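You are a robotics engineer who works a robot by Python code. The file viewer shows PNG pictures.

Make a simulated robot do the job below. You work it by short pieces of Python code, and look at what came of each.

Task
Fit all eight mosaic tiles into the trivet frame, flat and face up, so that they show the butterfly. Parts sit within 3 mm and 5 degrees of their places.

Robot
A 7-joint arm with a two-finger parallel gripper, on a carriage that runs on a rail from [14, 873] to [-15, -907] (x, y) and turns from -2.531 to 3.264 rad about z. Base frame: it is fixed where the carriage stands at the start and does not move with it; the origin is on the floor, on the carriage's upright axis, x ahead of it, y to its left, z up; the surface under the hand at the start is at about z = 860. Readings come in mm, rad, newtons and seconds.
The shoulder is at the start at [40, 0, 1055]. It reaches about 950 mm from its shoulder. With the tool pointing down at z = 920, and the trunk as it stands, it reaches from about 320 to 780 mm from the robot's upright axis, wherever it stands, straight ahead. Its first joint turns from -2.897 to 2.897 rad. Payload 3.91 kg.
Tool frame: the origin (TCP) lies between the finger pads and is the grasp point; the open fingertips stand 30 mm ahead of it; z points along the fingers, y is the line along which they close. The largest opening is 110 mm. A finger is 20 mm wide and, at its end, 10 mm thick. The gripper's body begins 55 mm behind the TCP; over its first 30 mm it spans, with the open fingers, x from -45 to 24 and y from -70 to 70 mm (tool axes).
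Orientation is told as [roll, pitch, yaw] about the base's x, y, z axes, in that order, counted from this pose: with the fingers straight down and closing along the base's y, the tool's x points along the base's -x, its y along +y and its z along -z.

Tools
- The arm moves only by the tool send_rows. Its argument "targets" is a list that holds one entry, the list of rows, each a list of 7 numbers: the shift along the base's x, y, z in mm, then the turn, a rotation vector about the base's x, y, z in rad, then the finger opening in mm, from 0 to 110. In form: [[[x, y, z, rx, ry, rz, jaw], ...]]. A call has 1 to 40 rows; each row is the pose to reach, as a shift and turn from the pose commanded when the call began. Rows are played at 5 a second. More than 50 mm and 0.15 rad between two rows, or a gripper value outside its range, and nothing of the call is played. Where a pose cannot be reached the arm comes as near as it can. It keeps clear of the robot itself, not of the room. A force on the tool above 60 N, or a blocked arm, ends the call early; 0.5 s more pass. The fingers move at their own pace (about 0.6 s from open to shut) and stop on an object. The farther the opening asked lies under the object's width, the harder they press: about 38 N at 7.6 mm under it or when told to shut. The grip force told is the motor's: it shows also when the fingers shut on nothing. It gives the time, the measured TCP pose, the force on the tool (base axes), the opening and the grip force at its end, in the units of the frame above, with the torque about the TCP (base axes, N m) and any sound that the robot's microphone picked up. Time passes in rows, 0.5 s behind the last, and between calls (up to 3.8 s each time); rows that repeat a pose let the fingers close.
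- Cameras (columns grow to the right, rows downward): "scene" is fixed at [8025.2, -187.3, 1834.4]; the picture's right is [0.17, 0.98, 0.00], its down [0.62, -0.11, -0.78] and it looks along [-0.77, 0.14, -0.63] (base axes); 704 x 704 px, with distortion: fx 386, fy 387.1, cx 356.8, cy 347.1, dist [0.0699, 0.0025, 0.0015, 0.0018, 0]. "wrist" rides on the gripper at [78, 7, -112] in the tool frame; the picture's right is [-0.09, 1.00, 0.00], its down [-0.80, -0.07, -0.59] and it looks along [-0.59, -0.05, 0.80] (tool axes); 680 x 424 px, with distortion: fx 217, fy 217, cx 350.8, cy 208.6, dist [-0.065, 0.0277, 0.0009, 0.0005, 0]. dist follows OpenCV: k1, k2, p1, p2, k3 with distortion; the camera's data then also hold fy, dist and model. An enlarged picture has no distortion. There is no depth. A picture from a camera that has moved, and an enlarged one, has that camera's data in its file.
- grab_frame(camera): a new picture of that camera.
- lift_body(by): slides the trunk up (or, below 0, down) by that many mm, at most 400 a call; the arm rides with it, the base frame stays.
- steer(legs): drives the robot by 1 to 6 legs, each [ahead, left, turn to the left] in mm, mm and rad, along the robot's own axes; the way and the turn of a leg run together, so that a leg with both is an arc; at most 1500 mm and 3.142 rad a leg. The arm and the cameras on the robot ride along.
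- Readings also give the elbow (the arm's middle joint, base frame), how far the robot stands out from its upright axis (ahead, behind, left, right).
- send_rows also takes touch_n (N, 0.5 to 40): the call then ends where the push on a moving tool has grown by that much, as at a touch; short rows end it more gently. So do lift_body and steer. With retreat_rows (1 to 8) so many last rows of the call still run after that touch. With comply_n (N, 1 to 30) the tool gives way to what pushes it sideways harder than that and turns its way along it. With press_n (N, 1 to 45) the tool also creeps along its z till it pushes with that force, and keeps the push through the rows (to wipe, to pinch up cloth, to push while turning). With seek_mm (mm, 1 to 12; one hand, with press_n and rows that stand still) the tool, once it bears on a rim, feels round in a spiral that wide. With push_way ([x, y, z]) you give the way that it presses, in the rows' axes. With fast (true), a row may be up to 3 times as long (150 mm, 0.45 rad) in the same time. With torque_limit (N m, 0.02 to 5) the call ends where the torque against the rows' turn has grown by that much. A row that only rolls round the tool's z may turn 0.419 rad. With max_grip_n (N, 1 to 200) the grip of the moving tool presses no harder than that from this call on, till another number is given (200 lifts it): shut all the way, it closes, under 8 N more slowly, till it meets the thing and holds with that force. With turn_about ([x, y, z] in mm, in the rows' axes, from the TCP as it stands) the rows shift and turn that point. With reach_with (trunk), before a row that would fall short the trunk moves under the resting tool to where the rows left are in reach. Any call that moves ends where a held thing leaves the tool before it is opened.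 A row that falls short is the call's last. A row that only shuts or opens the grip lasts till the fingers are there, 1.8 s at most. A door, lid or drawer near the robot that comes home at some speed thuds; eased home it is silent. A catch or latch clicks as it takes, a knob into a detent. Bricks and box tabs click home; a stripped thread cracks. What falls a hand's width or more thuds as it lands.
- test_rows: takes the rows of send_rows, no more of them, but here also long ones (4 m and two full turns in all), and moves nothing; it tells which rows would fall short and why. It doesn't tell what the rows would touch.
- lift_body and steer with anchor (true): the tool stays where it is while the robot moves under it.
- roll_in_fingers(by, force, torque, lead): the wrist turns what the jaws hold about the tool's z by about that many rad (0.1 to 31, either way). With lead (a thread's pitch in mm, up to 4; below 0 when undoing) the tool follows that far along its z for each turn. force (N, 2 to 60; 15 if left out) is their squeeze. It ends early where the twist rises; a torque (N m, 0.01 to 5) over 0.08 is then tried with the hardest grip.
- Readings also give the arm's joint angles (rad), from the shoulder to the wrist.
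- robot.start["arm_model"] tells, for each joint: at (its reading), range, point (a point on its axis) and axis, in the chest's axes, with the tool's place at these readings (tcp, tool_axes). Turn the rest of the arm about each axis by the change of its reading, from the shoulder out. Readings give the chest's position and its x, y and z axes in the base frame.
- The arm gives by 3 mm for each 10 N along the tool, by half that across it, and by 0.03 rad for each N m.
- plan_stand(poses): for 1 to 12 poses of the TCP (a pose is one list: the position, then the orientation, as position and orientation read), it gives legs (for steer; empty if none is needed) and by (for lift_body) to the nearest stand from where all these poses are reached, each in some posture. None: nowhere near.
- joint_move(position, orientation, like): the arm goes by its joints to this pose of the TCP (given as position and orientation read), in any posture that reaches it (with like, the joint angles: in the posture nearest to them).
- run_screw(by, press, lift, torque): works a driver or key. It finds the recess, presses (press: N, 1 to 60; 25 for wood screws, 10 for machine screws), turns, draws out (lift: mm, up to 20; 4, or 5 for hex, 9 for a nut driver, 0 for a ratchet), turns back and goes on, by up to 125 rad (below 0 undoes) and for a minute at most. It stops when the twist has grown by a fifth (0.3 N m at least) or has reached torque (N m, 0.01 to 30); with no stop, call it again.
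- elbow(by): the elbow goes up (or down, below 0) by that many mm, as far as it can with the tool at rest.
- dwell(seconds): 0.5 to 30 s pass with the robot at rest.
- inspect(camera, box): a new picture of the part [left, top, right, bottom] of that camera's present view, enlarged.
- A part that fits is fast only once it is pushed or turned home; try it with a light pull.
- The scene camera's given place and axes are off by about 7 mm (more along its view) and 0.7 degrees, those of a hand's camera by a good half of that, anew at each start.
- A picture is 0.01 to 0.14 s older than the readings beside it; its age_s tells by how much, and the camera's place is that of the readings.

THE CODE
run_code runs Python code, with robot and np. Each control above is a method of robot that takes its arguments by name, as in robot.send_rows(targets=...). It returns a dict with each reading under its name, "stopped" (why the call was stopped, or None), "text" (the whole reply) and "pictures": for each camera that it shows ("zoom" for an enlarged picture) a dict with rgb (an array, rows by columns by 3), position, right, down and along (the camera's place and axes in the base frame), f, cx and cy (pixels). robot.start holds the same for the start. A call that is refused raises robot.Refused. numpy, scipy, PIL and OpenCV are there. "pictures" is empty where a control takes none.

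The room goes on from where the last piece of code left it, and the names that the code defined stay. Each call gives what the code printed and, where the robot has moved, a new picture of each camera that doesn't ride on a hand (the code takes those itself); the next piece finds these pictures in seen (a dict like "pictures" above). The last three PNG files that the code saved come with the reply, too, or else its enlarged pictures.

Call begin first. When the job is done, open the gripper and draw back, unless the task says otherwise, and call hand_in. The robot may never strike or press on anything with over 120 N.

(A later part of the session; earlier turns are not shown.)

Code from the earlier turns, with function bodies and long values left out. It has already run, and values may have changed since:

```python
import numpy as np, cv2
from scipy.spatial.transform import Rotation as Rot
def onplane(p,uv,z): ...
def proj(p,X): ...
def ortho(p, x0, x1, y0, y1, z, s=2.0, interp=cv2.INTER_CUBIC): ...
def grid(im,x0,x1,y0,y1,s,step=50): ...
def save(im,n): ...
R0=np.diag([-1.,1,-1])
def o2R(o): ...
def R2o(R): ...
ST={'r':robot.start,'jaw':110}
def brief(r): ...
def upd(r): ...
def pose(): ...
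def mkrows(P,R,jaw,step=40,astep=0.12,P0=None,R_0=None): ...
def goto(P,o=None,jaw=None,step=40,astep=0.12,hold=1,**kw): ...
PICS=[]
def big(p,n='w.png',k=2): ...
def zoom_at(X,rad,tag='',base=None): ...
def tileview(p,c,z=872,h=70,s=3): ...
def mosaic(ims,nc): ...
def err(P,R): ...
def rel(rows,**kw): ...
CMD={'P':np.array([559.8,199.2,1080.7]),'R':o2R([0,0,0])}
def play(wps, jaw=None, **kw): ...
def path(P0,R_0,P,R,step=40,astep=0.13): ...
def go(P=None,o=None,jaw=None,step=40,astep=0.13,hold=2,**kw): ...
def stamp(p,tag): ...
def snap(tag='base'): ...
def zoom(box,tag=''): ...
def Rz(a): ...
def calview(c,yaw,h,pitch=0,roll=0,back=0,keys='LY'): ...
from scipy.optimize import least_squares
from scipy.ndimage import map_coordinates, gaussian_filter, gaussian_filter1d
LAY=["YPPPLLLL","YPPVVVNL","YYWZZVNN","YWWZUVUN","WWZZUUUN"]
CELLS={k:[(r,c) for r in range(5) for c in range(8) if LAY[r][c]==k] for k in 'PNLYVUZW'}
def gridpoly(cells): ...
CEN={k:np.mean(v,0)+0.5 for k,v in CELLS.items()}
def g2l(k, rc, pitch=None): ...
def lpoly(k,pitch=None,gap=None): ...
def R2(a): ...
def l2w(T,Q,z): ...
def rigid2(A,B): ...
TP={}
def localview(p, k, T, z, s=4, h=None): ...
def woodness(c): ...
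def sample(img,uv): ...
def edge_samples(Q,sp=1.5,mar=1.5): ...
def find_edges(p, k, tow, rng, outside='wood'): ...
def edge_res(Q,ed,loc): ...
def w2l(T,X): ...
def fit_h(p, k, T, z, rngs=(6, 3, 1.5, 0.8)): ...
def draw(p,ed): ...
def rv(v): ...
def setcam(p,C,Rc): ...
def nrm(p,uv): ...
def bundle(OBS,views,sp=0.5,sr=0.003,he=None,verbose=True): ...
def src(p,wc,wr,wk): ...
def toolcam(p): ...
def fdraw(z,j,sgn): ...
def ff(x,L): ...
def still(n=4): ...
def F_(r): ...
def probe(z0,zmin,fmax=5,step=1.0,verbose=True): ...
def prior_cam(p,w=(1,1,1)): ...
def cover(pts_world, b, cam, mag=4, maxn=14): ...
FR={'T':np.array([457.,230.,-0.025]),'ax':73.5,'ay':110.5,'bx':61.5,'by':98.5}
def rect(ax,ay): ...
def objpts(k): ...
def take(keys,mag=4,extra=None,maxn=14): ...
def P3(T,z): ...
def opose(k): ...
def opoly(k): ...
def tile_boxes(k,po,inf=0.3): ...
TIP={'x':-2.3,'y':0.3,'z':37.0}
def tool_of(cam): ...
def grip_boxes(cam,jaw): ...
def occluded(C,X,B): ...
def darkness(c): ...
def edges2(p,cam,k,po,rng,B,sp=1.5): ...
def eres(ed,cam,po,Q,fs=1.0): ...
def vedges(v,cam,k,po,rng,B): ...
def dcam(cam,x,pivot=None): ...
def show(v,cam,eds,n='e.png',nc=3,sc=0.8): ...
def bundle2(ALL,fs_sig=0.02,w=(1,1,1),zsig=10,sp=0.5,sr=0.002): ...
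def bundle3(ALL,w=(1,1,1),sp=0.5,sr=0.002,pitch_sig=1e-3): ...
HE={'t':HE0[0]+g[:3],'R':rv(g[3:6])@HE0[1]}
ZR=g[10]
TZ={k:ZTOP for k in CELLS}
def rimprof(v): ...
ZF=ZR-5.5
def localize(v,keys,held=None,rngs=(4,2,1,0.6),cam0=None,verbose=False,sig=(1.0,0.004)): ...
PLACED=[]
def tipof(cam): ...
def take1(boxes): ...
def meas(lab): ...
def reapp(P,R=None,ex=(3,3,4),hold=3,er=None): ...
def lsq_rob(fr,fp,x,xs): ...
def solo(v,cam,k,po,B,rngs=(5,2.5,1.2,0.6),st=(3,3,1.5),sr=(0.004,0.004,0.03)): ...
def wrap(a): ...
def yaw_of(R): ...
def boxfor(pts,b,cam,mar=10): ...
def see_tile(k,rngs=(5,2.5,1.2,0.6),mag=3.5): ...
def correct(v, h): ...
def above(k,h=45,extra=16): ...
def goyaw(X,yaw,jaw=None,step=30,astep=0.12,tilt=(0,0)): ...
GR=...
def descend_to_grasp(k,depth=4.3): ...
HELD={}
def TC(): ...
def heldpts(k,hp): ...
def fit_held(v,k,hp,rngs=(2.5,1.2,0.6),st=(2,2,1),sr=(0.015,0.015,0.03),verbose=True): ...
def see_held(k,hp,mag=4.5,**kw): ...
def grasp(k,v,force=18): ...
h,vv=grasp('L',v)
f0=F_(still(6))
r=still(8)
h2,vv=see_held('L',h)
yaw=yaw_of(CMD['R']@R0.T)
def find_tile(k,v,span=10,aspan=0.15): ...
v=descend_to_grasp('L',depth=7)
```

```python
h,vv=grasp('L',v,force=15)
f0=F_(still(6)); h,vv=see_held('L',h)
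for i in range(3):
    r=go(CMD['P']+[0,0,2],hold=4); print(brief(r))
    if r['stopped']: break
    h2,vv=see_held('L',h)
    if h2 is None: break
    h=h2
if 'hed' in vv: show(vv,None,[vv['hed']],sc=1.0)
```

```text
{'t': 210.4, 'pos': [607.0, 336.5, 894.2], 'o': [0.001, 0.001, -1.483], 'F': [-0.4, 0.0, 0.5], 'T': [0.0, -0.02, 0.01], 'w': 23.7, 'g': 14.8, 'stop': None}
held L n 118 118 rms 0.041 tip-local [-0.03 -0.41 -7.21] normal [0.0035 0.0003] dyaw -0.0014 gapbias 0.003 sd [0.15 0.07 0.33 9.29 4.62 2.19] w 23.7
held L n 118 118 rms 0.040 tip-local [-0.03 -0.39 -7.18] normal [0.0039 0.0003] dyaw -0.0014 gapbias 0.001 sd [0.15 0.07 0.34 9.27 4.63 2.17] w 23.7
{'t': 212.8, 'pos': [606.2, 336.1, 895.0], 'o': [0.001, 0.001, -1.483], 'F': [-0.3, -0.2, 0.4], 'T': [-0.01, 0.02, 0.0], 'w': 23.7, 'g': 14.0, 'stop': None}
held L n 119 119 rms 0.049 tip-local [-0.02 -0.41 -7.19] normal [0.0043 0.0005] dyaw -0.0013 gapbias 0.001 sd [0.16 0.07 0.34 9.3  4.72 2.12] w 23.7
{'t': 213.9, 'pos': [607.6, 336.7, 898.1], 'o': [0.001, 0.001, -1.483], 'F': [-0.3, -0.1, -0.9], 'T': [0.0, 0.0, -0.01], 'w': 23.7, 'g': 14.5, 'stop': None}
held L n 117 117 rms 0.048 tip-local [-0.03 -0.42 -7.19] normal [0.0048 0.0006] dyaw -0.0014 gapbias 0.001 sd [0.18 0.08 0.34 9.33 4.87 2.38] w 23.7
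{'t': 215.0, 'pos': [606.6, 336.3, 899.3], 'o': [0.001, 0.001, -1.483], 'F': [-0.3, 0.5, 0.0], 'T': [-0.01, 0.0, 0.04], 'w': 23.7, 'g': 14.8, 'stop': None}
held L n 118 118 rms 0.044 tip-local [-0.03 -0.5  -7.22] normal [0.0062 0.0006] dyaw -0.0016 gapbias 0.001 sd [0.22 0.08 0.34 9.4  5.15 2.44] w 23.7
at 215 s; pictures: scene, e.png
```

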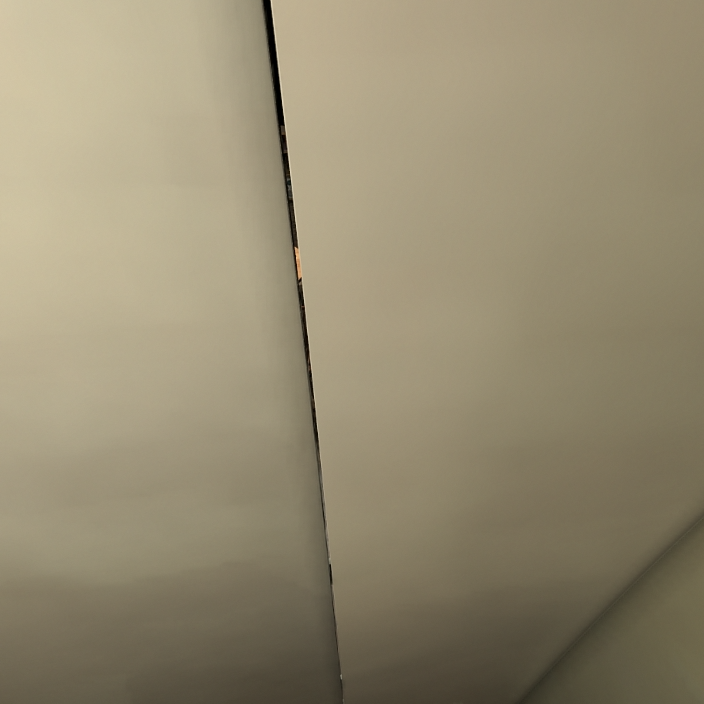

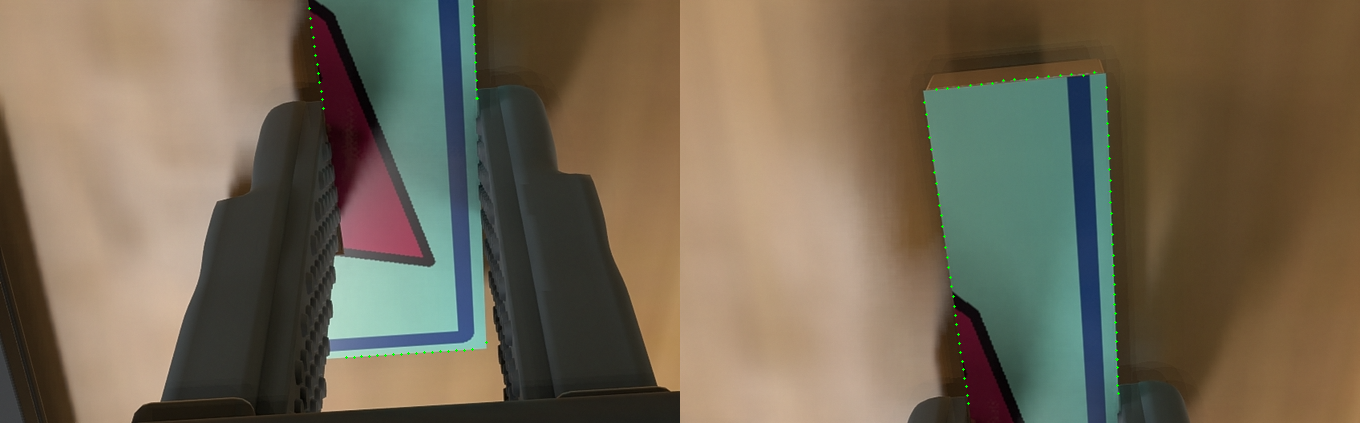

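```python
TH=10.7
HELD.update(k='L',hp=h)
def nominal(k,d=(0,0,0)):
    c=(np.array([2.5,4])-CEN[k])*25+np.array(d[:2]); return np.r_[l2w(FR['T'],c,0)[0,:2],FR['T'][2]+d[2]]
def rel_off(k,T):
    c=w2l(FR['T'],np.array([T[:2]]))[0]-(np.array([2.5,4])-CEN[k])*25; return np.r_[c,wrap(T[2]-FR['T'][2])]
# contact points: (tile a, other b or None, point in board mm, outward normal of a)
CT=[]
for r_ in range(5):
    for c_ in range(8):
        a=LAY[r_][c_]
        for dr,dc in((1,0),(-1,0),(0,1),(0,-1)):
            rr,cc=r_+dr,c_+dc; b_=LAY[rr][cc] if 0<=rr<5 and 0<=cc<8 else 'F'
            if b_==a or (b_!='F' and b_<a): continue
            n=-np.array([dr,dc],float); mid=(np.array([2.5,4])-np.array([r_+.5+dr/2,c_+.5+dc/2]))*25
            for s_ in(-12,12): CT.append((a,b_,mid+s_*np.array([-n[1],n[0]]),n))
def disp(k,d,p):
    c=(np.array([2.5,4])-CEN[k])*25; q=p-c; return np.array([d[0]-d[2]*q[1],d[1]+d[2]*q[0]])
WALL=0.8
def clear(D):
    out={}
    for a,b,p,n in CT:
        if a not in D or (b!='F' and b not in D): continue
        c=(WALL if b=='F' else 0.7)-disp(a,D[a],p)@n+(0 if b=='F' else disp(b,D[b],p)@n)
        key=(a,b,{(1,0):'u',(-1,0):'d',(0,1):'l',(0,-1):'r'}[(int(n[0]),int(n[1]))]); out[key]=min(out.get(key,9),c)
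    return out
OFF={}
def plan(fixed):
    free=[k for k in CELLS if k not in fixed]
    def f(x):
        D=dict(fixed); D.update({k:x[3*i:3*i+3]*[1,1,.02] for i,k in enumerate(free)})
        c=np.array([(WALL if b=='F' else 0.7)-disp(a,D[a],p)@n+(0 if b=='F' else disp(b,D[b],p)@n) for a,b,p,n in CT if a in free or b in free])
        return np.exp(-c/0.2)
    x=least_squares(lambda x:np.r_[f(x)*10,x*0.003],np.zeros(3*len(free))).x
    D=dict(fixed); D.update({k:x[3*i:3*i+3]*[1,1,.02] for i,k in enumerate(free)})
    return D,min(c for kk,c in clear(D).items() if kk[0] in free or kk[1] in free)
def take_place(mag=3.3,maxn=8,keys=None):
    b=snap(); cam=prior_cam(b); jaw=ST['r']['gripper_width']; B=grip_boxes(cam,jaw); Pt,Rt=tool_of(cam); pts=[]
    if HELD:
        X=Pt+heldpts(HELD['k'],HELD['hp'])@Rt.T; pts.append(X[~occluded(cam[0],X,B)])
        B=B+tile_boxes(HELD['k'],(Pt+Rt@HELD['hp'][0],Rt@HELD['hp'][1]))
    E=edge_samples(opoly('F'),5); po=opose('F'); cl=((cam[0]-po[0])@po[1])[:2]; E=E[((cl-E[:,1:3])*E[:,3:5]).sum(1)<-6]
    X=np.vstack([l2w(FR['T'],E[:,1:3],ZR)]+[objpts(k) for k in (PLACED if keys is None else keys)]); pts.append(X[~occluded(cam[0],X,B)])
    return {'b':b,'pics':[zoom(bx,'v') for bx in cover(np.vstack(pts),b,cam,mag,maxn)],'cam':cam,'jaw':jaw}
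def measure_place(verbose=True,refit=True,rngs=(3.5,1.8,0.9,0.45)):
    k=HELD['k']; v=take_place()
    if refit:
        h=fit_held(v,k,HELD['hp'],rngs=(1.0,0.5),st=(.3,.3,.25),sr=(.003,.003,.01),verbose=False)
        if h is not None:
            v['slip']=np.r_[h[0]-HELD['hp'][0],Rot.from_matrix(h[1]@HELD['hp'][1].T).as_rotvec()*1e3]; hp=h
        else: hp=HELD['hp']; v['slip']=np.full(6,np.nan)
    cam=localize(v,['F']+PLACED,held=(k,hp),rngs=rngs,verbose=verbose>1)
    Pt,Rt=tool_of(cam); po=(Pt+Rt@hp[0],Rt@hp[1]); v['po']=po; v['hp']=hp
    cb=po[0]-po[1][:,2]*TH*0.7
    v['T']=np.array([cb[0],cb[1],yaw_of(po[1])]); v['d']=rel_off(k,v['T'])
    Q=lpoly(k); zb=(po[0]+np.c_[Q,np.full(len(Q),-TH)]@po[1].T)[:,2]; v['zb']=zb.mean()-ZF; v['zlo']=zb.min()-ZF; v['zhi']=zb.max()-ZF
    v['tipz']=tipof(cam)[0][2]-ZF
    c={kk:x for kk,x in clear({**OFF,k:v['d']}).items() if k in kk[:2]}; v['cl']=c; v['mc']=min(c.values())
    if verbose: print(k,'d',np.round(v['d']*[1,1,1e3],2),'zb %.1f(%.1f..%.1f) tip %.1f'%(v['zb'],v['zlo'],v['zhi'],v['tipz']),'minclear %.2f'%v['mc'],'slip',np.round(v['slip'],1),'sd',np.round(v['sd'][[0,1,2,5]]*[1,1,1,1e3],2),'F',ST['r']['ft_force'])
    return v
def cmd_for(v,d,zb):
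    # commanded pose that brings the held tile to offset d and bottom height zb
    k=HELD['k']; T=nominal(k,d); da=wrap(T[2]-v['T'][2]); Pt,Rt=tool_of(v['cam'])
    Pn=np.r_[T[:2]+R2(da)@(Pt[:2]-v['T'][:2]),Pt[2]+zb-v['zb']]
    return CMD['P']+Pn-Pt,Rz(da)@CMD['R']
def carry(zb=25,d=(0,0,0),zc=945):
    k=HELD['k']; hp=HELD['hp']; T=nominal(k,d); yaw=wrap(T[2]-yaw_of(R0@hp[1])); Rt=Rz(yaw)@R0
    P=np.array([T[0],T[1],ZF+TH+zb])-Rt@hp[0]
    Q=CMD['P'].copy(); Q[2]=max(Q[2],zc); go(Q,step=12)
    r=goyaw([P[0],P[1],Q[2]],yaw,step=20,astep=0.09)
    if r['stopped']: return r
    return go(P,step=10)
D,m=plan({}); print({k:np.round(x*[1,1,1e3],2) for k,x in D.items()},m)
r=carry(20); print(brief(r))
v=measure_place(verbose=2); show(v,None,list(v['ed'].values())+[v['hed']])
```

```text
{'P': array([ 0.05,  0.01, -0.3 ]), 'N': array([-0.01, -0.06,  0.19]), 'L': array([ 0.05, -0.06,  0.04]), 'Y': array([ 0.03,  0.06, -0.28]), 'V': array([-0.  , -0.02,  0.05]), 'U': array([-0.06, -0.03,  0.23]), 'Z': array([-0.05,  0.01,  0.29]), 'W': array([-0.02,  0.04,  0.15])} 0.6961973574788487
{'t': 219.9, 'pos': [502.5, 170.6, 923.1], 'o': [0.0, 0.003, -1.594], 'F': [0.4, -0.2, -1.5], 'T': [0.02, -0.01, 0.03], 'w': 23.7, 'g': 14.7, 'stop': None}
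{'F': (93, 93, 0.022)} dx [-0.17  0.16 -0.28  0.74  0.36  1.23] sd [0.24 0.46 0.35 2.56 2.94 2.02]
L d [-1.27  1.33  4.07] zb 19.0(18.8..19.1) tip 22.5 minclear 1.89 slip [-0.  -0.   0.   0.2  2.2  1. ] sd [0.24 0.46 0.35 2.02] F [0.4, -0.2, -1.5]
at 220 s; pictures: scene, e.png
```

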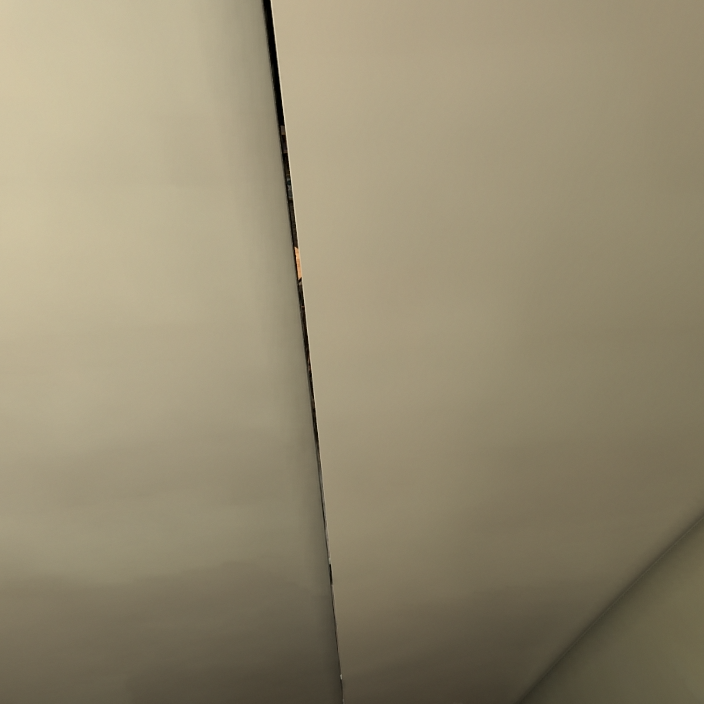

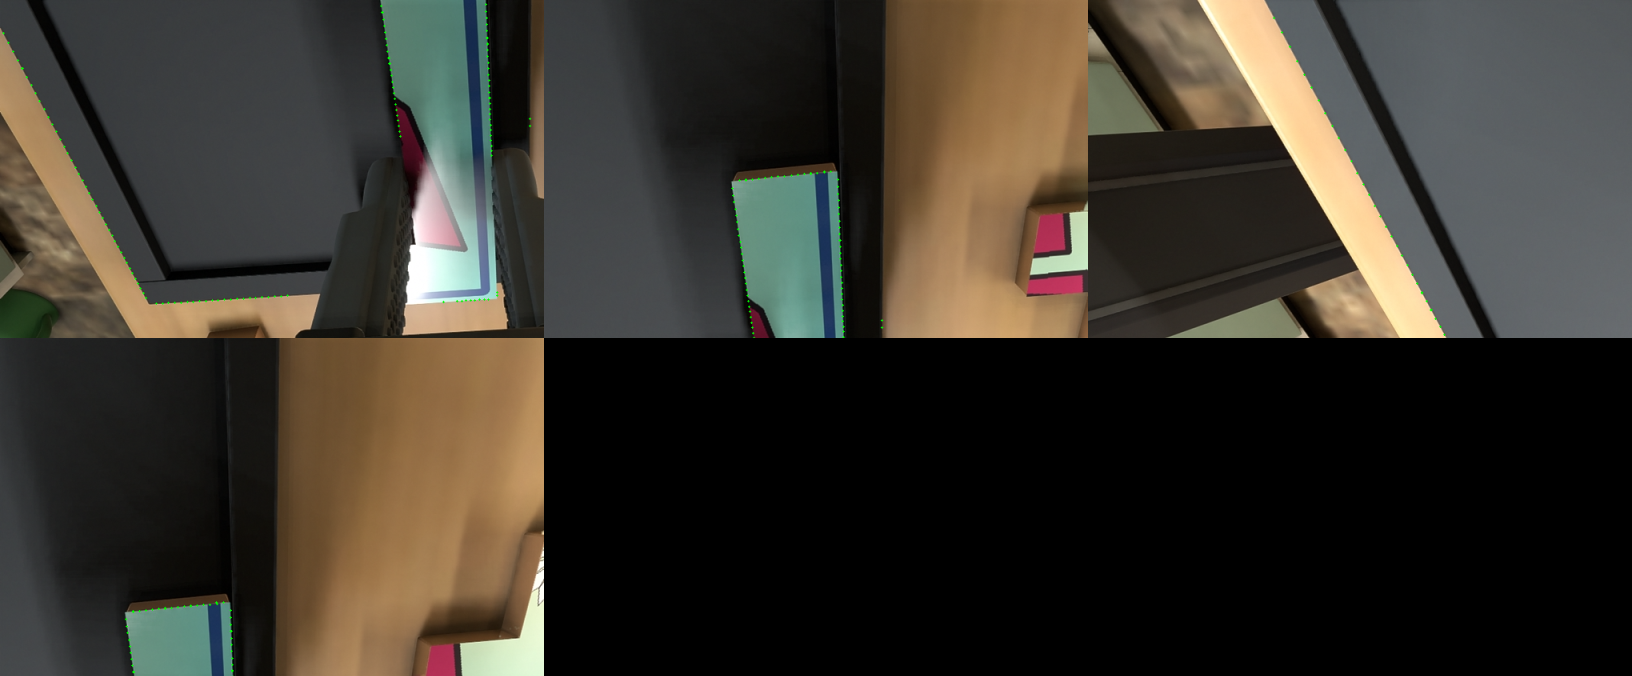

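```python
def edges2(p,cam,k,po,rng,B,sp=1.5):
    q=setcam(p,*cam); Q=opoly(k); E=edge_samples(Q,sp if k!='F' else 2.0,1.5 if k!='F' else 3)
    tow=lambda L:po[0]+np.c_[L,np.zeros(len(L))]@po[1].T
    H,W=p['rgb'].shape[:2]; u0=proj(q,tow(E[:,1:3])); keep=(u0[:,0]>4)&(u0[:,0]<W-5)&(u0[:,1]>4)&(u0[:,1]<H-5)
    if k=='F':
        cl=((cam[0]-po[0])@po[1])[:2]; keep&=((cl-E[:,1:3])*E[:,3:5]).sum(1)<-6
    E=E[keep]
    if len(E)==0: return np.zeros((0,4))
    m=min(rng,1.0)+0.4
    E=E[~(occluded(cam[0],tow(E[:,1:3]+(m if k=='F' else 0.3)*E[:,3:5]),B)|occluded(cam[0],tow(E[:,1:3]-m*E[:,3:5]),B))]
    if len(E)==0: return np.zeros((0,4))
    img=p['rgb'].astype(np.float32)
    st=0.04 if rng<1.1 else 0.08; s=np.arange(-rng-1.2,rng+1.2+1e-6,st)
    L=E[:,None,1:3]+s[None,:,None]*E[:,None,3:5]
    uv=proj(q,tow(L.reshape(-1,2))).reshape(len(E),len(s),2)
    inside=((uv[...,0]>1)&(uv[...,0]<W-2)&(uv[...,1]>1)&(uv[...,1]<H-2)).all(1)
    C=sample(img,uv); ppm=np.linalg.norm(uv[:,-1]-uv[:,0],axis=1)/(s[-1]-s[0])
    Wd=woodness(C); Dk=darkness(C); res=[]; us=[]
    for i in np.where(inside)[0]:
        sg=0.6/ppm[i]/st; n=int(min(1.15/st,max(2,1.9/ppm[i]/st)))
        g=np.linalg.norm(gaussian_filter1d(C[i],sg,axis=0,order=1),axis=1)
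        w=Wd[i]; d=Dk[i]; j=np.arange(n,len(s)-n); j=j[np.abs(s[j])<=rng]; co=C[i,j+n]; ci=C[i,j-n]
        if k=='F': cl=(co[:,0]>co[:,2]+12)*(co.max(-1)>1.3*ci.max(-1))*((ci[:,0]-ci[:,2])<0.5*(co[:,0]-co[:,2]))
        else:
            dim=(co.sum(-1)<0.62*ci.sum(-1))*(np.abs(co[:,0]-co[:,2])<30)*(np.abs(co[:,1]-co[:,2])<25)*(ci.max(-1)>90)
            cl=np.maximum(w[j+n]*(1-w[j-n]),0.7*np.maximum(d[j+n]*(1-d[j-n]),dim)*(1-w[j-n]))
        sc=g[j]*cl*((g[j]>=g[j-1])&(g[j]>=g[j+1])); mm=np.argmax(sc)
        if sc[mm]/st/ppm[i]<5: continue
        jj=j[mm]; den=g[jj-1]-2*g[jj]+g[jj+1]; dj=0.5*(g[jj-1]-g[jj+1])/den if den<0 else 0
        us.append(uv[i,jj]+dj*(uv[i,jj+1]-uv[i,jj-1])/2); res.append((E[i,0],ppm[i]))
    if not res: return np.zeros((0,4))
    res=np.array(res); return np.c_[res[:,0],nrm(p,np.array(us))[:,:2],res[:,1]]
for p in PICS: p.pop('f32',None)
P,R=cmd_for(v,(-1,1,0),9); go(P,R,step=6)
v=measure_place(verbose=2); show(v,None,list(v['ed'].values())+[v['hed']])
```

```text
{'F': (232, 232, 0.025)} dx [-0.07  0.46 -0.26  0.74  0.18  1.35] sd [0.16 0.25 0.31 1.22 2.81 0.95]
L d [-0.81  0.41 -3.71] zb 10.1(9.9..10.3) tip 13.6 minclear 1.15 slip [-0.  -0.  -0.   0.2  1.8  0.5] sd [0.16 0.25 0.31 0.95] F [0.1, -0.2, -0.6]
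at 221 s; pictures: scene, e.png
```

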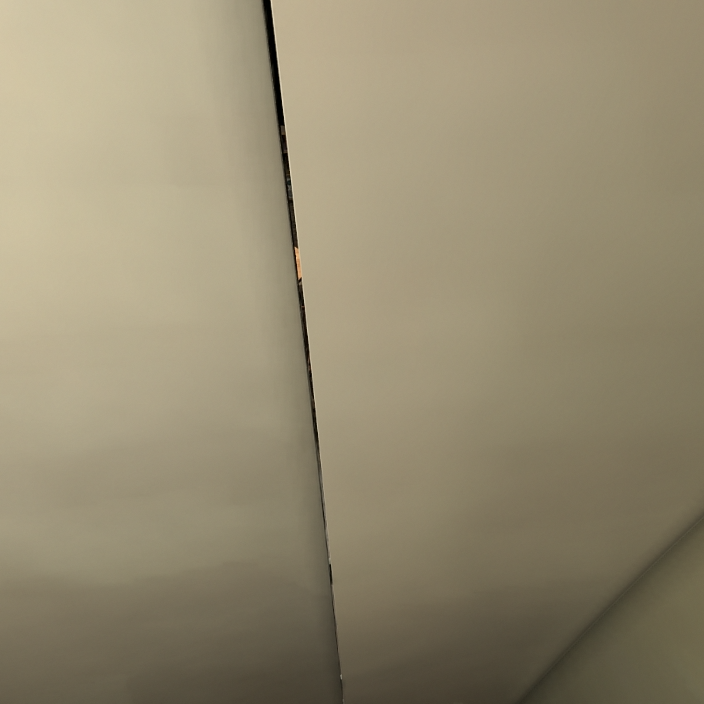

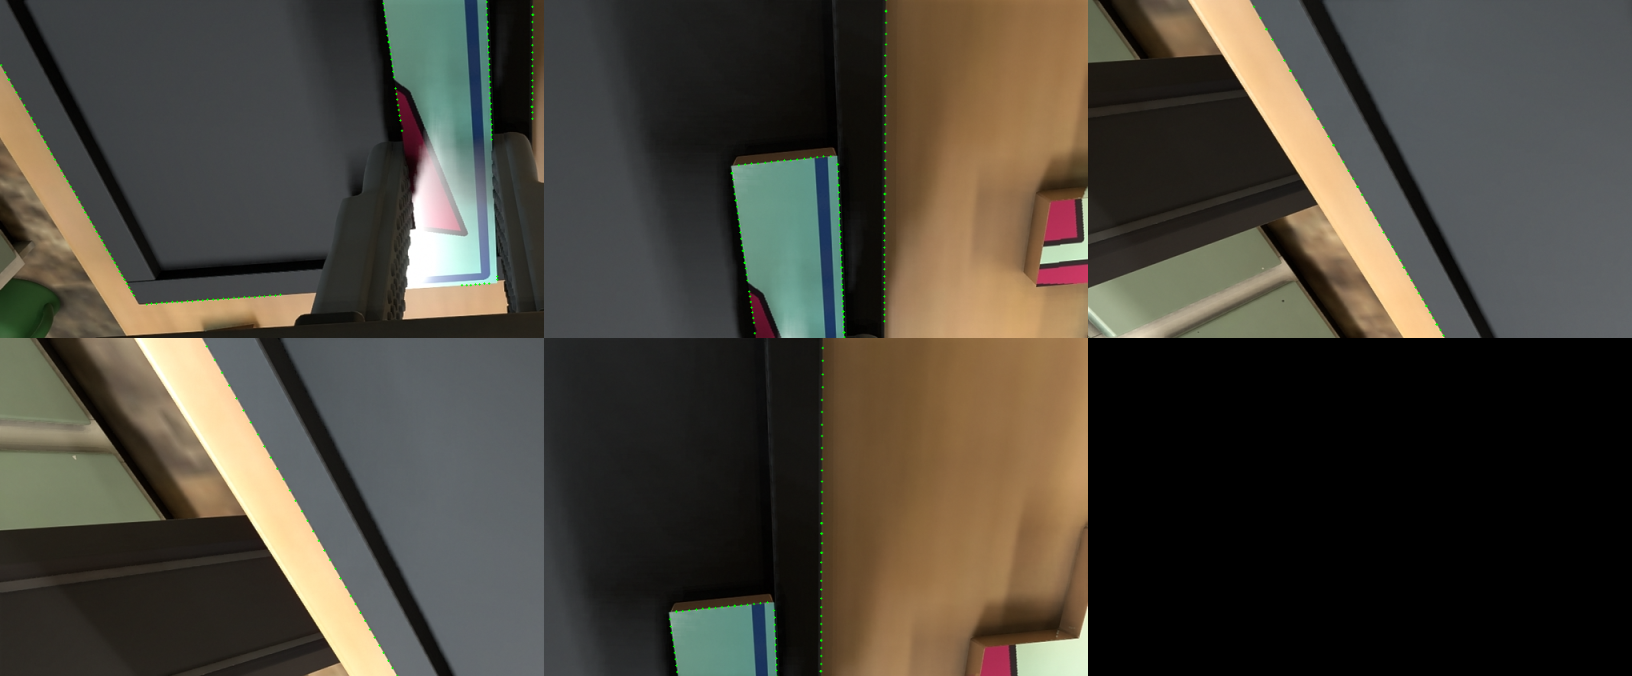

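```python
def lower(dz,f0,fmax=2.5):
    r=go(CMD['P']+[0,0,-dz],step=1.5,hold=4); f=F_(r)-f0
    if f[2]>fmax or np.hypot(f[0],f[1])>4: print('contact',np.round(f,1))
    return f
f0=F_(still(6))
f=lower(4,f0); v=measure_place()
if f[2]<2.5 and v['mc']>0.2:
    f=lower(v['tipz']-6.6,f0); print(f); v=measure_place()
def score(k,d):
    D,m=plan({**OFF,k:np.array(d)}); return m
for i in range(5):
    sc=score('L',v['d']); print('future clearance %.2f'%sc)
    if sc>0.66 and v['mc']>0.05: break
    P,R=cmd_for(v,(0.3,-0.3,0),v['zb']); P[2]=CMD['P'][2]; r=go(P,R,hold=4); print(np.round(F_(r)-f0,1)); v=measure_place()
show(v,None,list(v['ed'].values())+[v['hed']])
```

```text
L d [-0.24  0.18 -3.84] zb 6.1(5.9..6.3) tip 9.6 minclear 0.82 slip [-0.  -0.  -0.   0.   1.6  0.7] sd [0.2  1.   0.39 1.08] F [-0.3, 0.6, -0.9]
[-0.23  0.3   0.6 ]
L d [-0.4  -0.36 -3.73] zb 3.2(3.0..3.4) tip 6.7 minclear 0.37 slip [-0.  -0.  -0.   0.   1.4  0.4] sd [0.19 1.   0.39 1.21] F [1.1, -0.4, -0.9]
future clearance 0.46
[-0.   0.4  1.1]
L d [ 0.56 -0.36 -3.53] zb 3.2(3.0..3.3) tip 6.6 minclear 0.04 slip [-0.  -0.  -0.   0.   1.6  0.6] sd [0.19 1.   0.39 1.15] F [0.4, 0.5, 0.4]
future clearance 0.68
[-0.   0.4  1.1]
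L d [ 0.53 -0.08  4.67] zb 3.1(2.9..3.3) tip 6.5 minclear 0.08 slip [-0.  -0.  -0.   0.1  1.6  0.6] sd [0.19 1.   0.39 1.16] F [-0.9, 0.6, 0.6]
future clearance 0.69
at 227 s; pictures: scene, e.png
```

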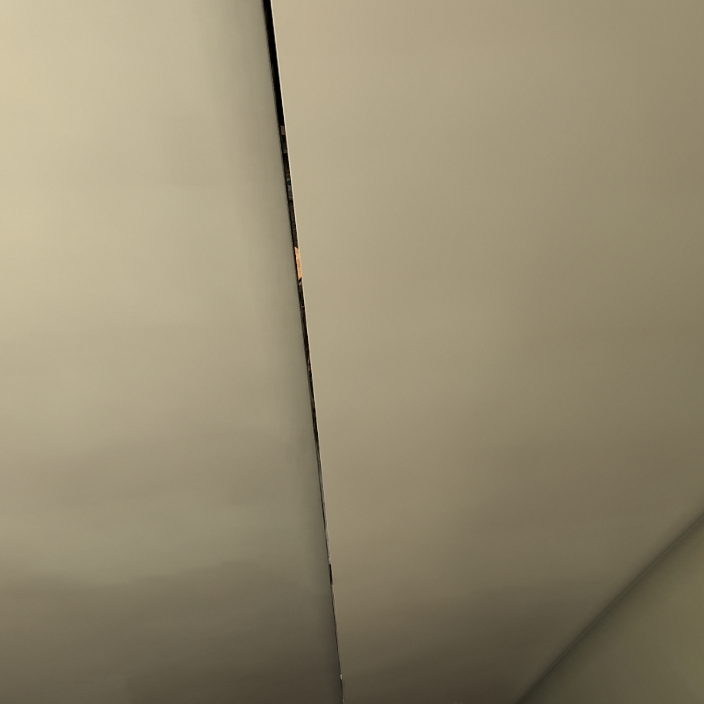

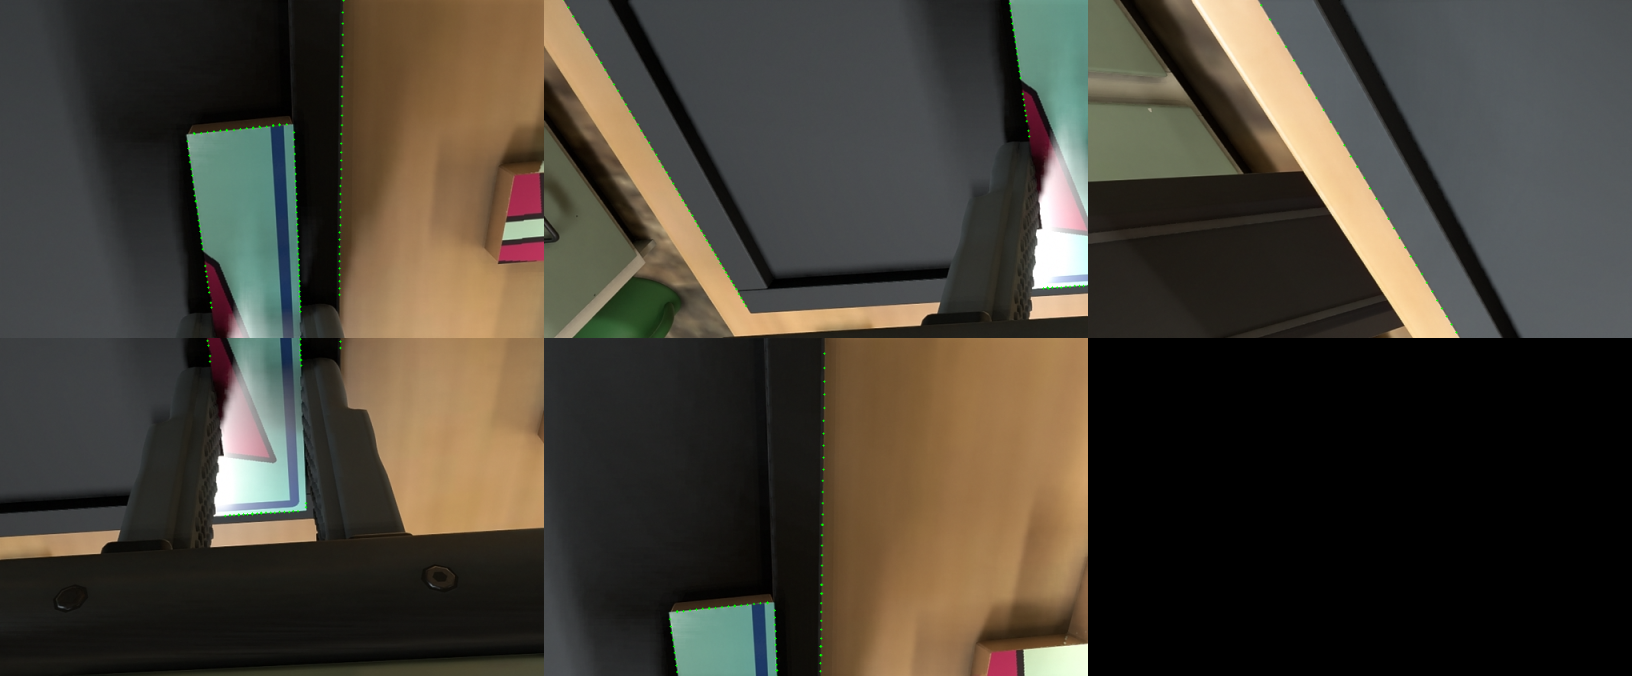

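```python
def grip_boxes(cam,jaw):
    Pt,Rt=tool_of(cam); o=Pt+Rt@np.array([TIP['x'],TIP['y'],TIP['z']]); B=[]
    for s in (-1,1):
        for (a,b,z0,z1,w) in [(-0.6,11.5,-24,0.5,11),(-0.6,15.5,-50,-20,11.5),(-1,20,-90,-45,12.5)]:
            y=sorted([s*(jaw/2+a),s*(jaw/2+b)]); B.append((o,Rt,np.array([-w,y[0],z0]),np.array([w,y[1],z1])))
    B.append((o,Rt,np.array([-45,-75,-130.]),np.array([24.8,75,-85.])))
    return B
v=measure_place(verbose=2); print(score('L',v['d']),v['cl']); show(v,None,list(v['ed'].values())+[v['hed']])
```

```text
{'F': (237, 237, 0.025)} dx [ 0.31 -0.63  0.63  0.07 -0.3   0.46] sd [0.05 0.24 0.19 1.17 1.32 0.93]
L d [ 0.5  -0.7   4.38] zb 3.2(3.0..3.3) tip 6.6 minclear -0.04 slip [-0.  -0.  -0.   0.1  1.9  0.9] sd [0.05 0.24 0.19 0.93] F [-0.9, 0.6, 0.6]
0.6814582228171271 {('L', 'F', 'u'): np.float64(0.11791855998278611), ('L', 'F', 'r'): np.float64(-0.0407085571925776)}
at 227 s; pictures: e.png
```

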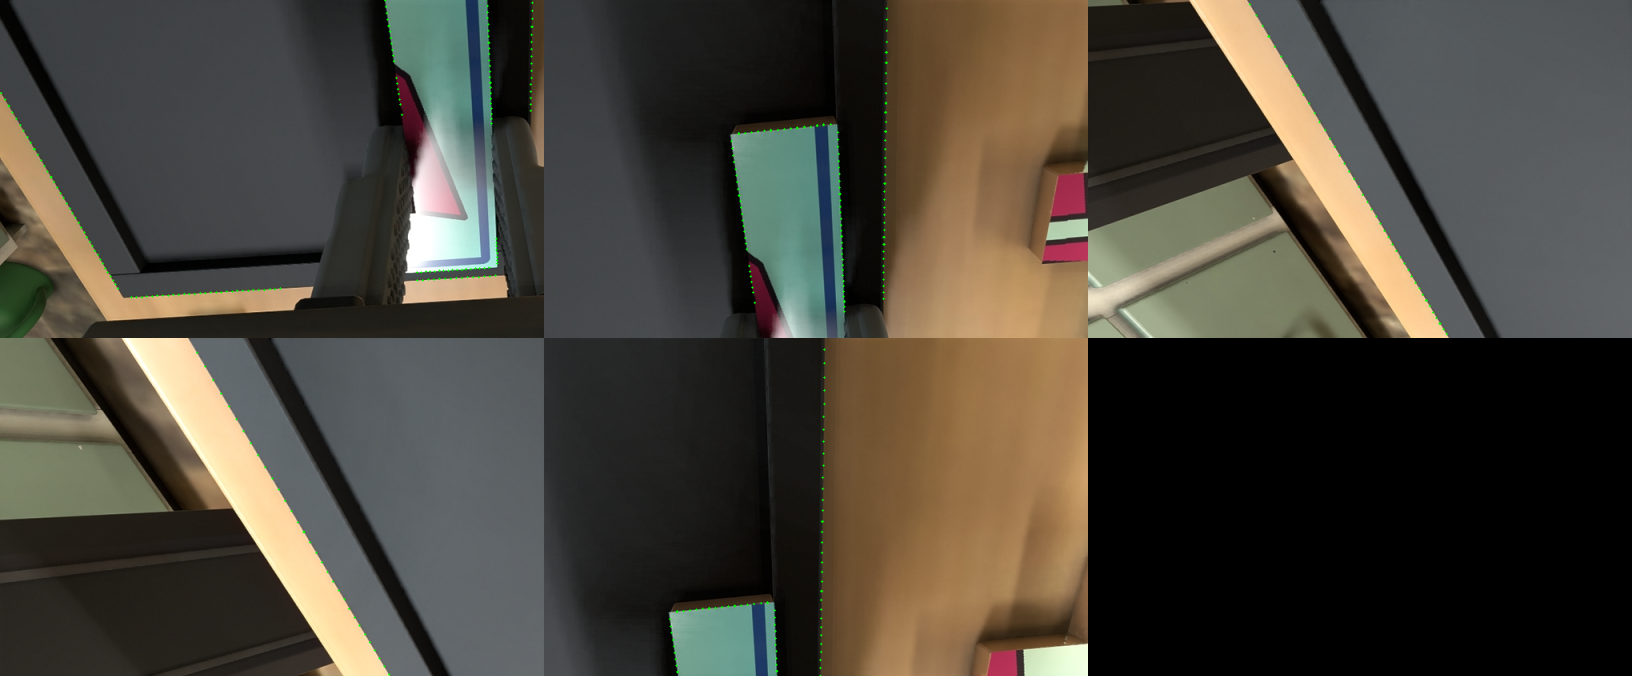

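```python
def release(v,extra=6):
    k=HELD['k']; r=go(jaw=GR[k][2]+extra,hold=5); print(brief(r), [l for l in r['text'].split('\n') if 'sound' in l.lower() or 'heard' in l.lower()])
    TP[k]=v['T'].copy(); TZ[k]=ZF+TH; OFF[k]=v['d'].copy()
    if k not in PLACED: PLACED.append(k)
    HELD.clear()
    go(CMD['P']+[0,0,12],step=4); go(CMD['P']+[0,0,30],step=15)
def view_pose(C,yaw,pitch):
    R=Rz(yaw)@o2R([0,pitch,0]); return np.array(C)-R@HE['t'],R
def survey(two=False,mag=4,update=True):
    vs=[]
    if CMD['P'][2]<950: go([*CMD['P'][:2],955])
    y0=yaw_of(CMD['R']@R0.T); goyaw([490,229,965],0,jaw=100)
    for C,yaw,pitch in [((445,229,1065),0,0.33)]+([((455,175,1075),1.57,0.1)] if two else []):
        P,R=view_pose(C,yaw,pitch); go(P,R); v=take(['F']+PLACED,mag); localize(v,['F'],rngs=(4,2,1,0.5),verbose=True); vs.append(v)
    B=[grip_boxes(v['cam'],v['jaw']) for v in vs]
    for k in PLACED:
        L=[]
        for v,b in zip(vs,B):
            o=solo(v,v['cam'],k,opose(k),b,rngs=(1.5,0.8,0.4,0.3) if len(PLACED)<3 else (0.9,0.5,0.3),st=(1,1,1),sr=(.02,.02,.02))
            if o is None: print(k,'not fitted'); continue
            po=o[0]; v['ed'][k]=o[1]; T=np.array([*po[0][:2],yaw_of(po[1])]); d=rel_off(k,T); L.append(T)
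            print(k,'n',o[4],len(o[1]),'rms %.3f'%o[2].std(),'d',np.round(d*[1,1,1e3],2),'moved',np.round((d-OFF[k])*[1,1,1e3],2),'top-rim %.2f'%(po[0][2]-ZR),'tilt',np.round(po[1][:2,2]*1e3,1),'gb %.3f'%o[3][6],'sd',np.round(o[5][:5]*[1,1,1,1e3,1e3],2))
        if update and L: TP[k]=np.mean(L,0); OFF[k]=rel_off(k,TP[k])
    if len(PLACED)<8: print('future clearance %.2f'%plan(OFF)[1])
    print({''.join(kk):round(float(c),2) for kk,c in clear(OFF).items()})
    return vs
def topview(v,s=6,z=None,pad=14):
    z=ZF+TH if z is None else z
    W=int((2*FR['ay']+pad)*s); H=int((2*FR['ax']+pad)*s); c,r=np.meshgrid(np.arange(W),np.arange(H))
    X=l2w(FR['T'],np.c_[(H/2-r).ravel()/s,(W/2-c).ravel()/s],z); out=np.zeros((H,W,3),np.uint8); best=np.full((H,W),-1e9)
    for i,p in enumerate([v['b']]+v['pics']):
        uv=proj(setcam(p,*v['cam']),X).reshape(H,W,2).astype(np.float32); h_,w_=p['rgb'].shape[:2]
        m=np.minimum(np.minimum(uv[...,0],w_-1-uv[...,0]),np.minimum(uv[...,1],h_-1-uv[...,1])); m=np.where(m>0,m if i else 1e-3,-1e9)
        im=cv2.remap(np.ascontiguousarray(p['rgb']),uv[...,0],uv[...,1],cv2.INTER_CUBIC); u_=m>best; out[u_]=im[u_]; best=np.maximum(best,m)
    return out
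release(v); vs=survey(two=True); save(topview(vs[0]),'top.png')
```

```text
{'t': 228.7, 'pos': [503.3, 168.0, 906.1], 'o': [0.0, 0.002, -1.593], 'F': [-0.1, 0.5, 0.1], 'T': [0.02, 0.0, 0.0], 'w': 30.6, 'g': 0.0, 'stop': None} []
{'F': (408, 408, 0.035)} dx [ 0.7   0.13 -0.89  1.45 -0.34  0.95] sd [0.08 0.16 0.05 1.21 1.02 0.4 ]
{'F': (219, 219, 0.022)} dx [-0.35  0.01 -0.43 -1.48  0.6  -0.42] sd [0.39 1.   0.06 0.88 3.69 0.33]
L n 190 190 rms 0.043 d [ 0.38 -0.63  2.47] moved [-0.12  0.07 -1.9 ] top-rim 6.31 tilt [ 1.4 -0.1] gb -0.009 sd [0.07 0.06 0.21 5.75 5.45]
L n 228 228 rms 0.032 d [ 0.47 -0.27  3.28] moved [-0.03  0.43 -1.1 ] top-rim 6.00 tilt [-3.1 -5. ] gb -0.002 sd [0.05 0.06 0.18 4.58 6.77]
future clearance 0.68
{'LFu': 0.25, 'LFr': 0.26}
at 239 s; pictures: scene, top.png
```

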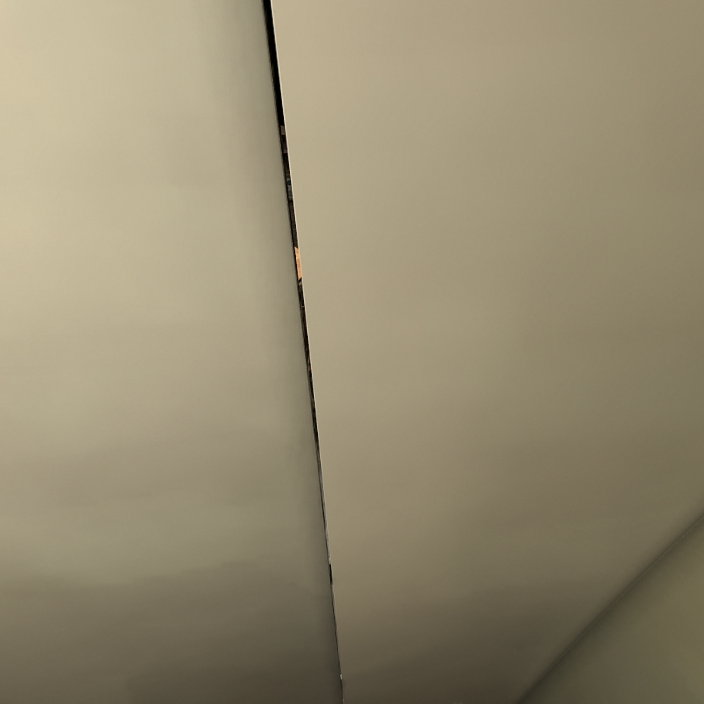

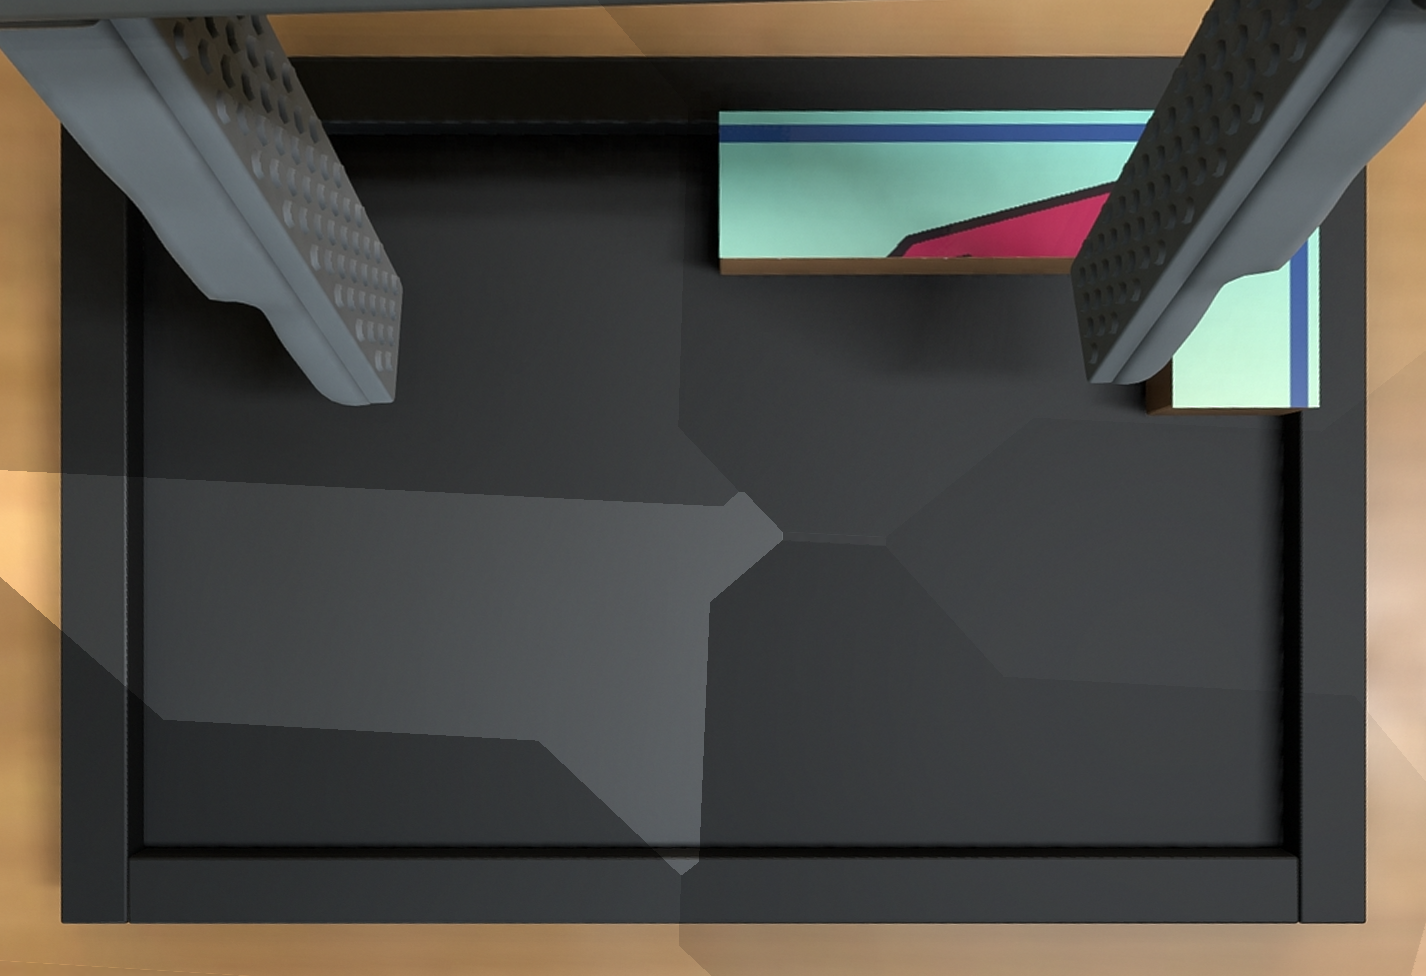

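```python
TH=11.0; ZF=ZR+6.15-TH; TZ['L']=ZF+TH; OFF['L']=np.array([0.42,-0.58,0.0028]); TP['L']=nominal('L',OFF['L'])
def survey(two=False,mag=4.5,update=True):
    vs=[]
    if CMD['P'][2]<950: go([*CMD['P'][:2],955])
    goyaw([500,229,985],0,jaw=110)
    for C,yaw,pitch in [((438,229,1125),0,0.14)]+([((455,165,1130),1.57,0.12)] if two else []):
        P,R=view_pose(C,yaw,pitch); go(P,R); v=take(['F']+PLACED,mag); localize(v,['F'],rngs=(4,2,1,0.5),verbose=True); vs.append(v)
    B=[grip_boxes(v['cam'],v['jaw']) for v in vs]
    for k in PLACED:
        L=[]
        for v,b in zip(vs,B):
            o=solo(v,v['cam'],k,opose(k),b,rngs=(1.5,0.8,0.4,0.3) if len(PLACED)<3 else (0.9,0.5,0.3),st=(1,1,1),sr=(.02,.02,.02))
            if o is None: print(k,'not fitted'); continue
            v['ed'][k]=o[1]; po=o[0]
            o2=solo(v,v['cam'],k,P3(np.r_[po[0][:2],yaw_of(po[1])],ZF+TH),b,rngs=(0.4,0.3),st=(1,1,.02),sr=(.0003,.0003,.02))
            T=np.array([*o2[0][0][:2],yaw_of(o2[0][1])]); d=rel_off(k,T); L.append(T)
            print(k,'n',o[4],len(o[1]),'rms %.3f'%o[2].std(),'d',np.round(d*[1,1,1e3],2),'moved',np.round((d-OFF[k])*[1,1,1e3],2),'top-rim %.2f'%(po[0][2]-ZR),'tilt',np.round(po[1][:2,2]*1e3,1),'gb %.3f'%o[3][6],'sd',np.round(o[5][2:5]*[1,1e3,1e3],2))
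        if update and L: TP[k]=np.mean(L,0); OFF[k]=rel_off(k,TP[k])
    if len(PLACED)<8: print('future clearance %.2f'%plan(OFF)[1])
    print({''.join(kk):round(float(c),2) for kk,c in clear(OFF).items()})
    return vs
def grasp(k,v,force=15):
    Pt,Rt=tool_of(v['cam']); hp=((v['po'][0]-Pt)@Rt,Rt.T@v['po'][1])
    r=go(jaw=GR[k][2]+5,hold=2)
    r=go(jaw=0,hold=7,max_grip_n=force); print(brief(r))
    return see_held(k,hp,st=(1.5,1.5,.3),sr=(.003,.003,.02))
def lift_check(k,h):
    for dz in (2,3,8):
        r=go(CMD['P']+[0,0,dz],step=2,hold=3)
        if r['stopped']: return None,None
    print(brief(r))
    h2,vv=see_held(k,h,st=(1,1,.3),sr=(.004,.004,.02)); HELD.update(k=k,hp=h2); return h2,vv
go([440,100,1000],[0,0,0],jaw=66)
above('N'); v=descend_to_grasp('N',depth=7); show(v,v['cam'],v['ed'].values(),sc=1.0); big(v['b'])
```

```text
N n 276 274 rms 0.039 T [422.179 -72.753   0.935] z 871.52 tip-local [-1.85  2.49 44.63] dyaw 0.0064 tilt [-0.0016  0.0003] sdz 0.24
N n 248 247 rms 0.036 T [421.858 -73.666   0.938] z 871.41 tip-local [ 2.65 -0.85  8.3 ] dyaw -0.0060 tilt [-0.0013  0.0002] sdz 0.22
N n 235 235 rms 0.031 T [421.574 -73.049   0.937] z 870.88 tip-local [-0.69 -0.3  -6.85] dyaw 0.0032 tilt [-0.0012 -0.    ] sdz 0.21
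  F [0.3, 0.0, -0.9]
at 247 s; pictures: scene, e.png, w.png
```

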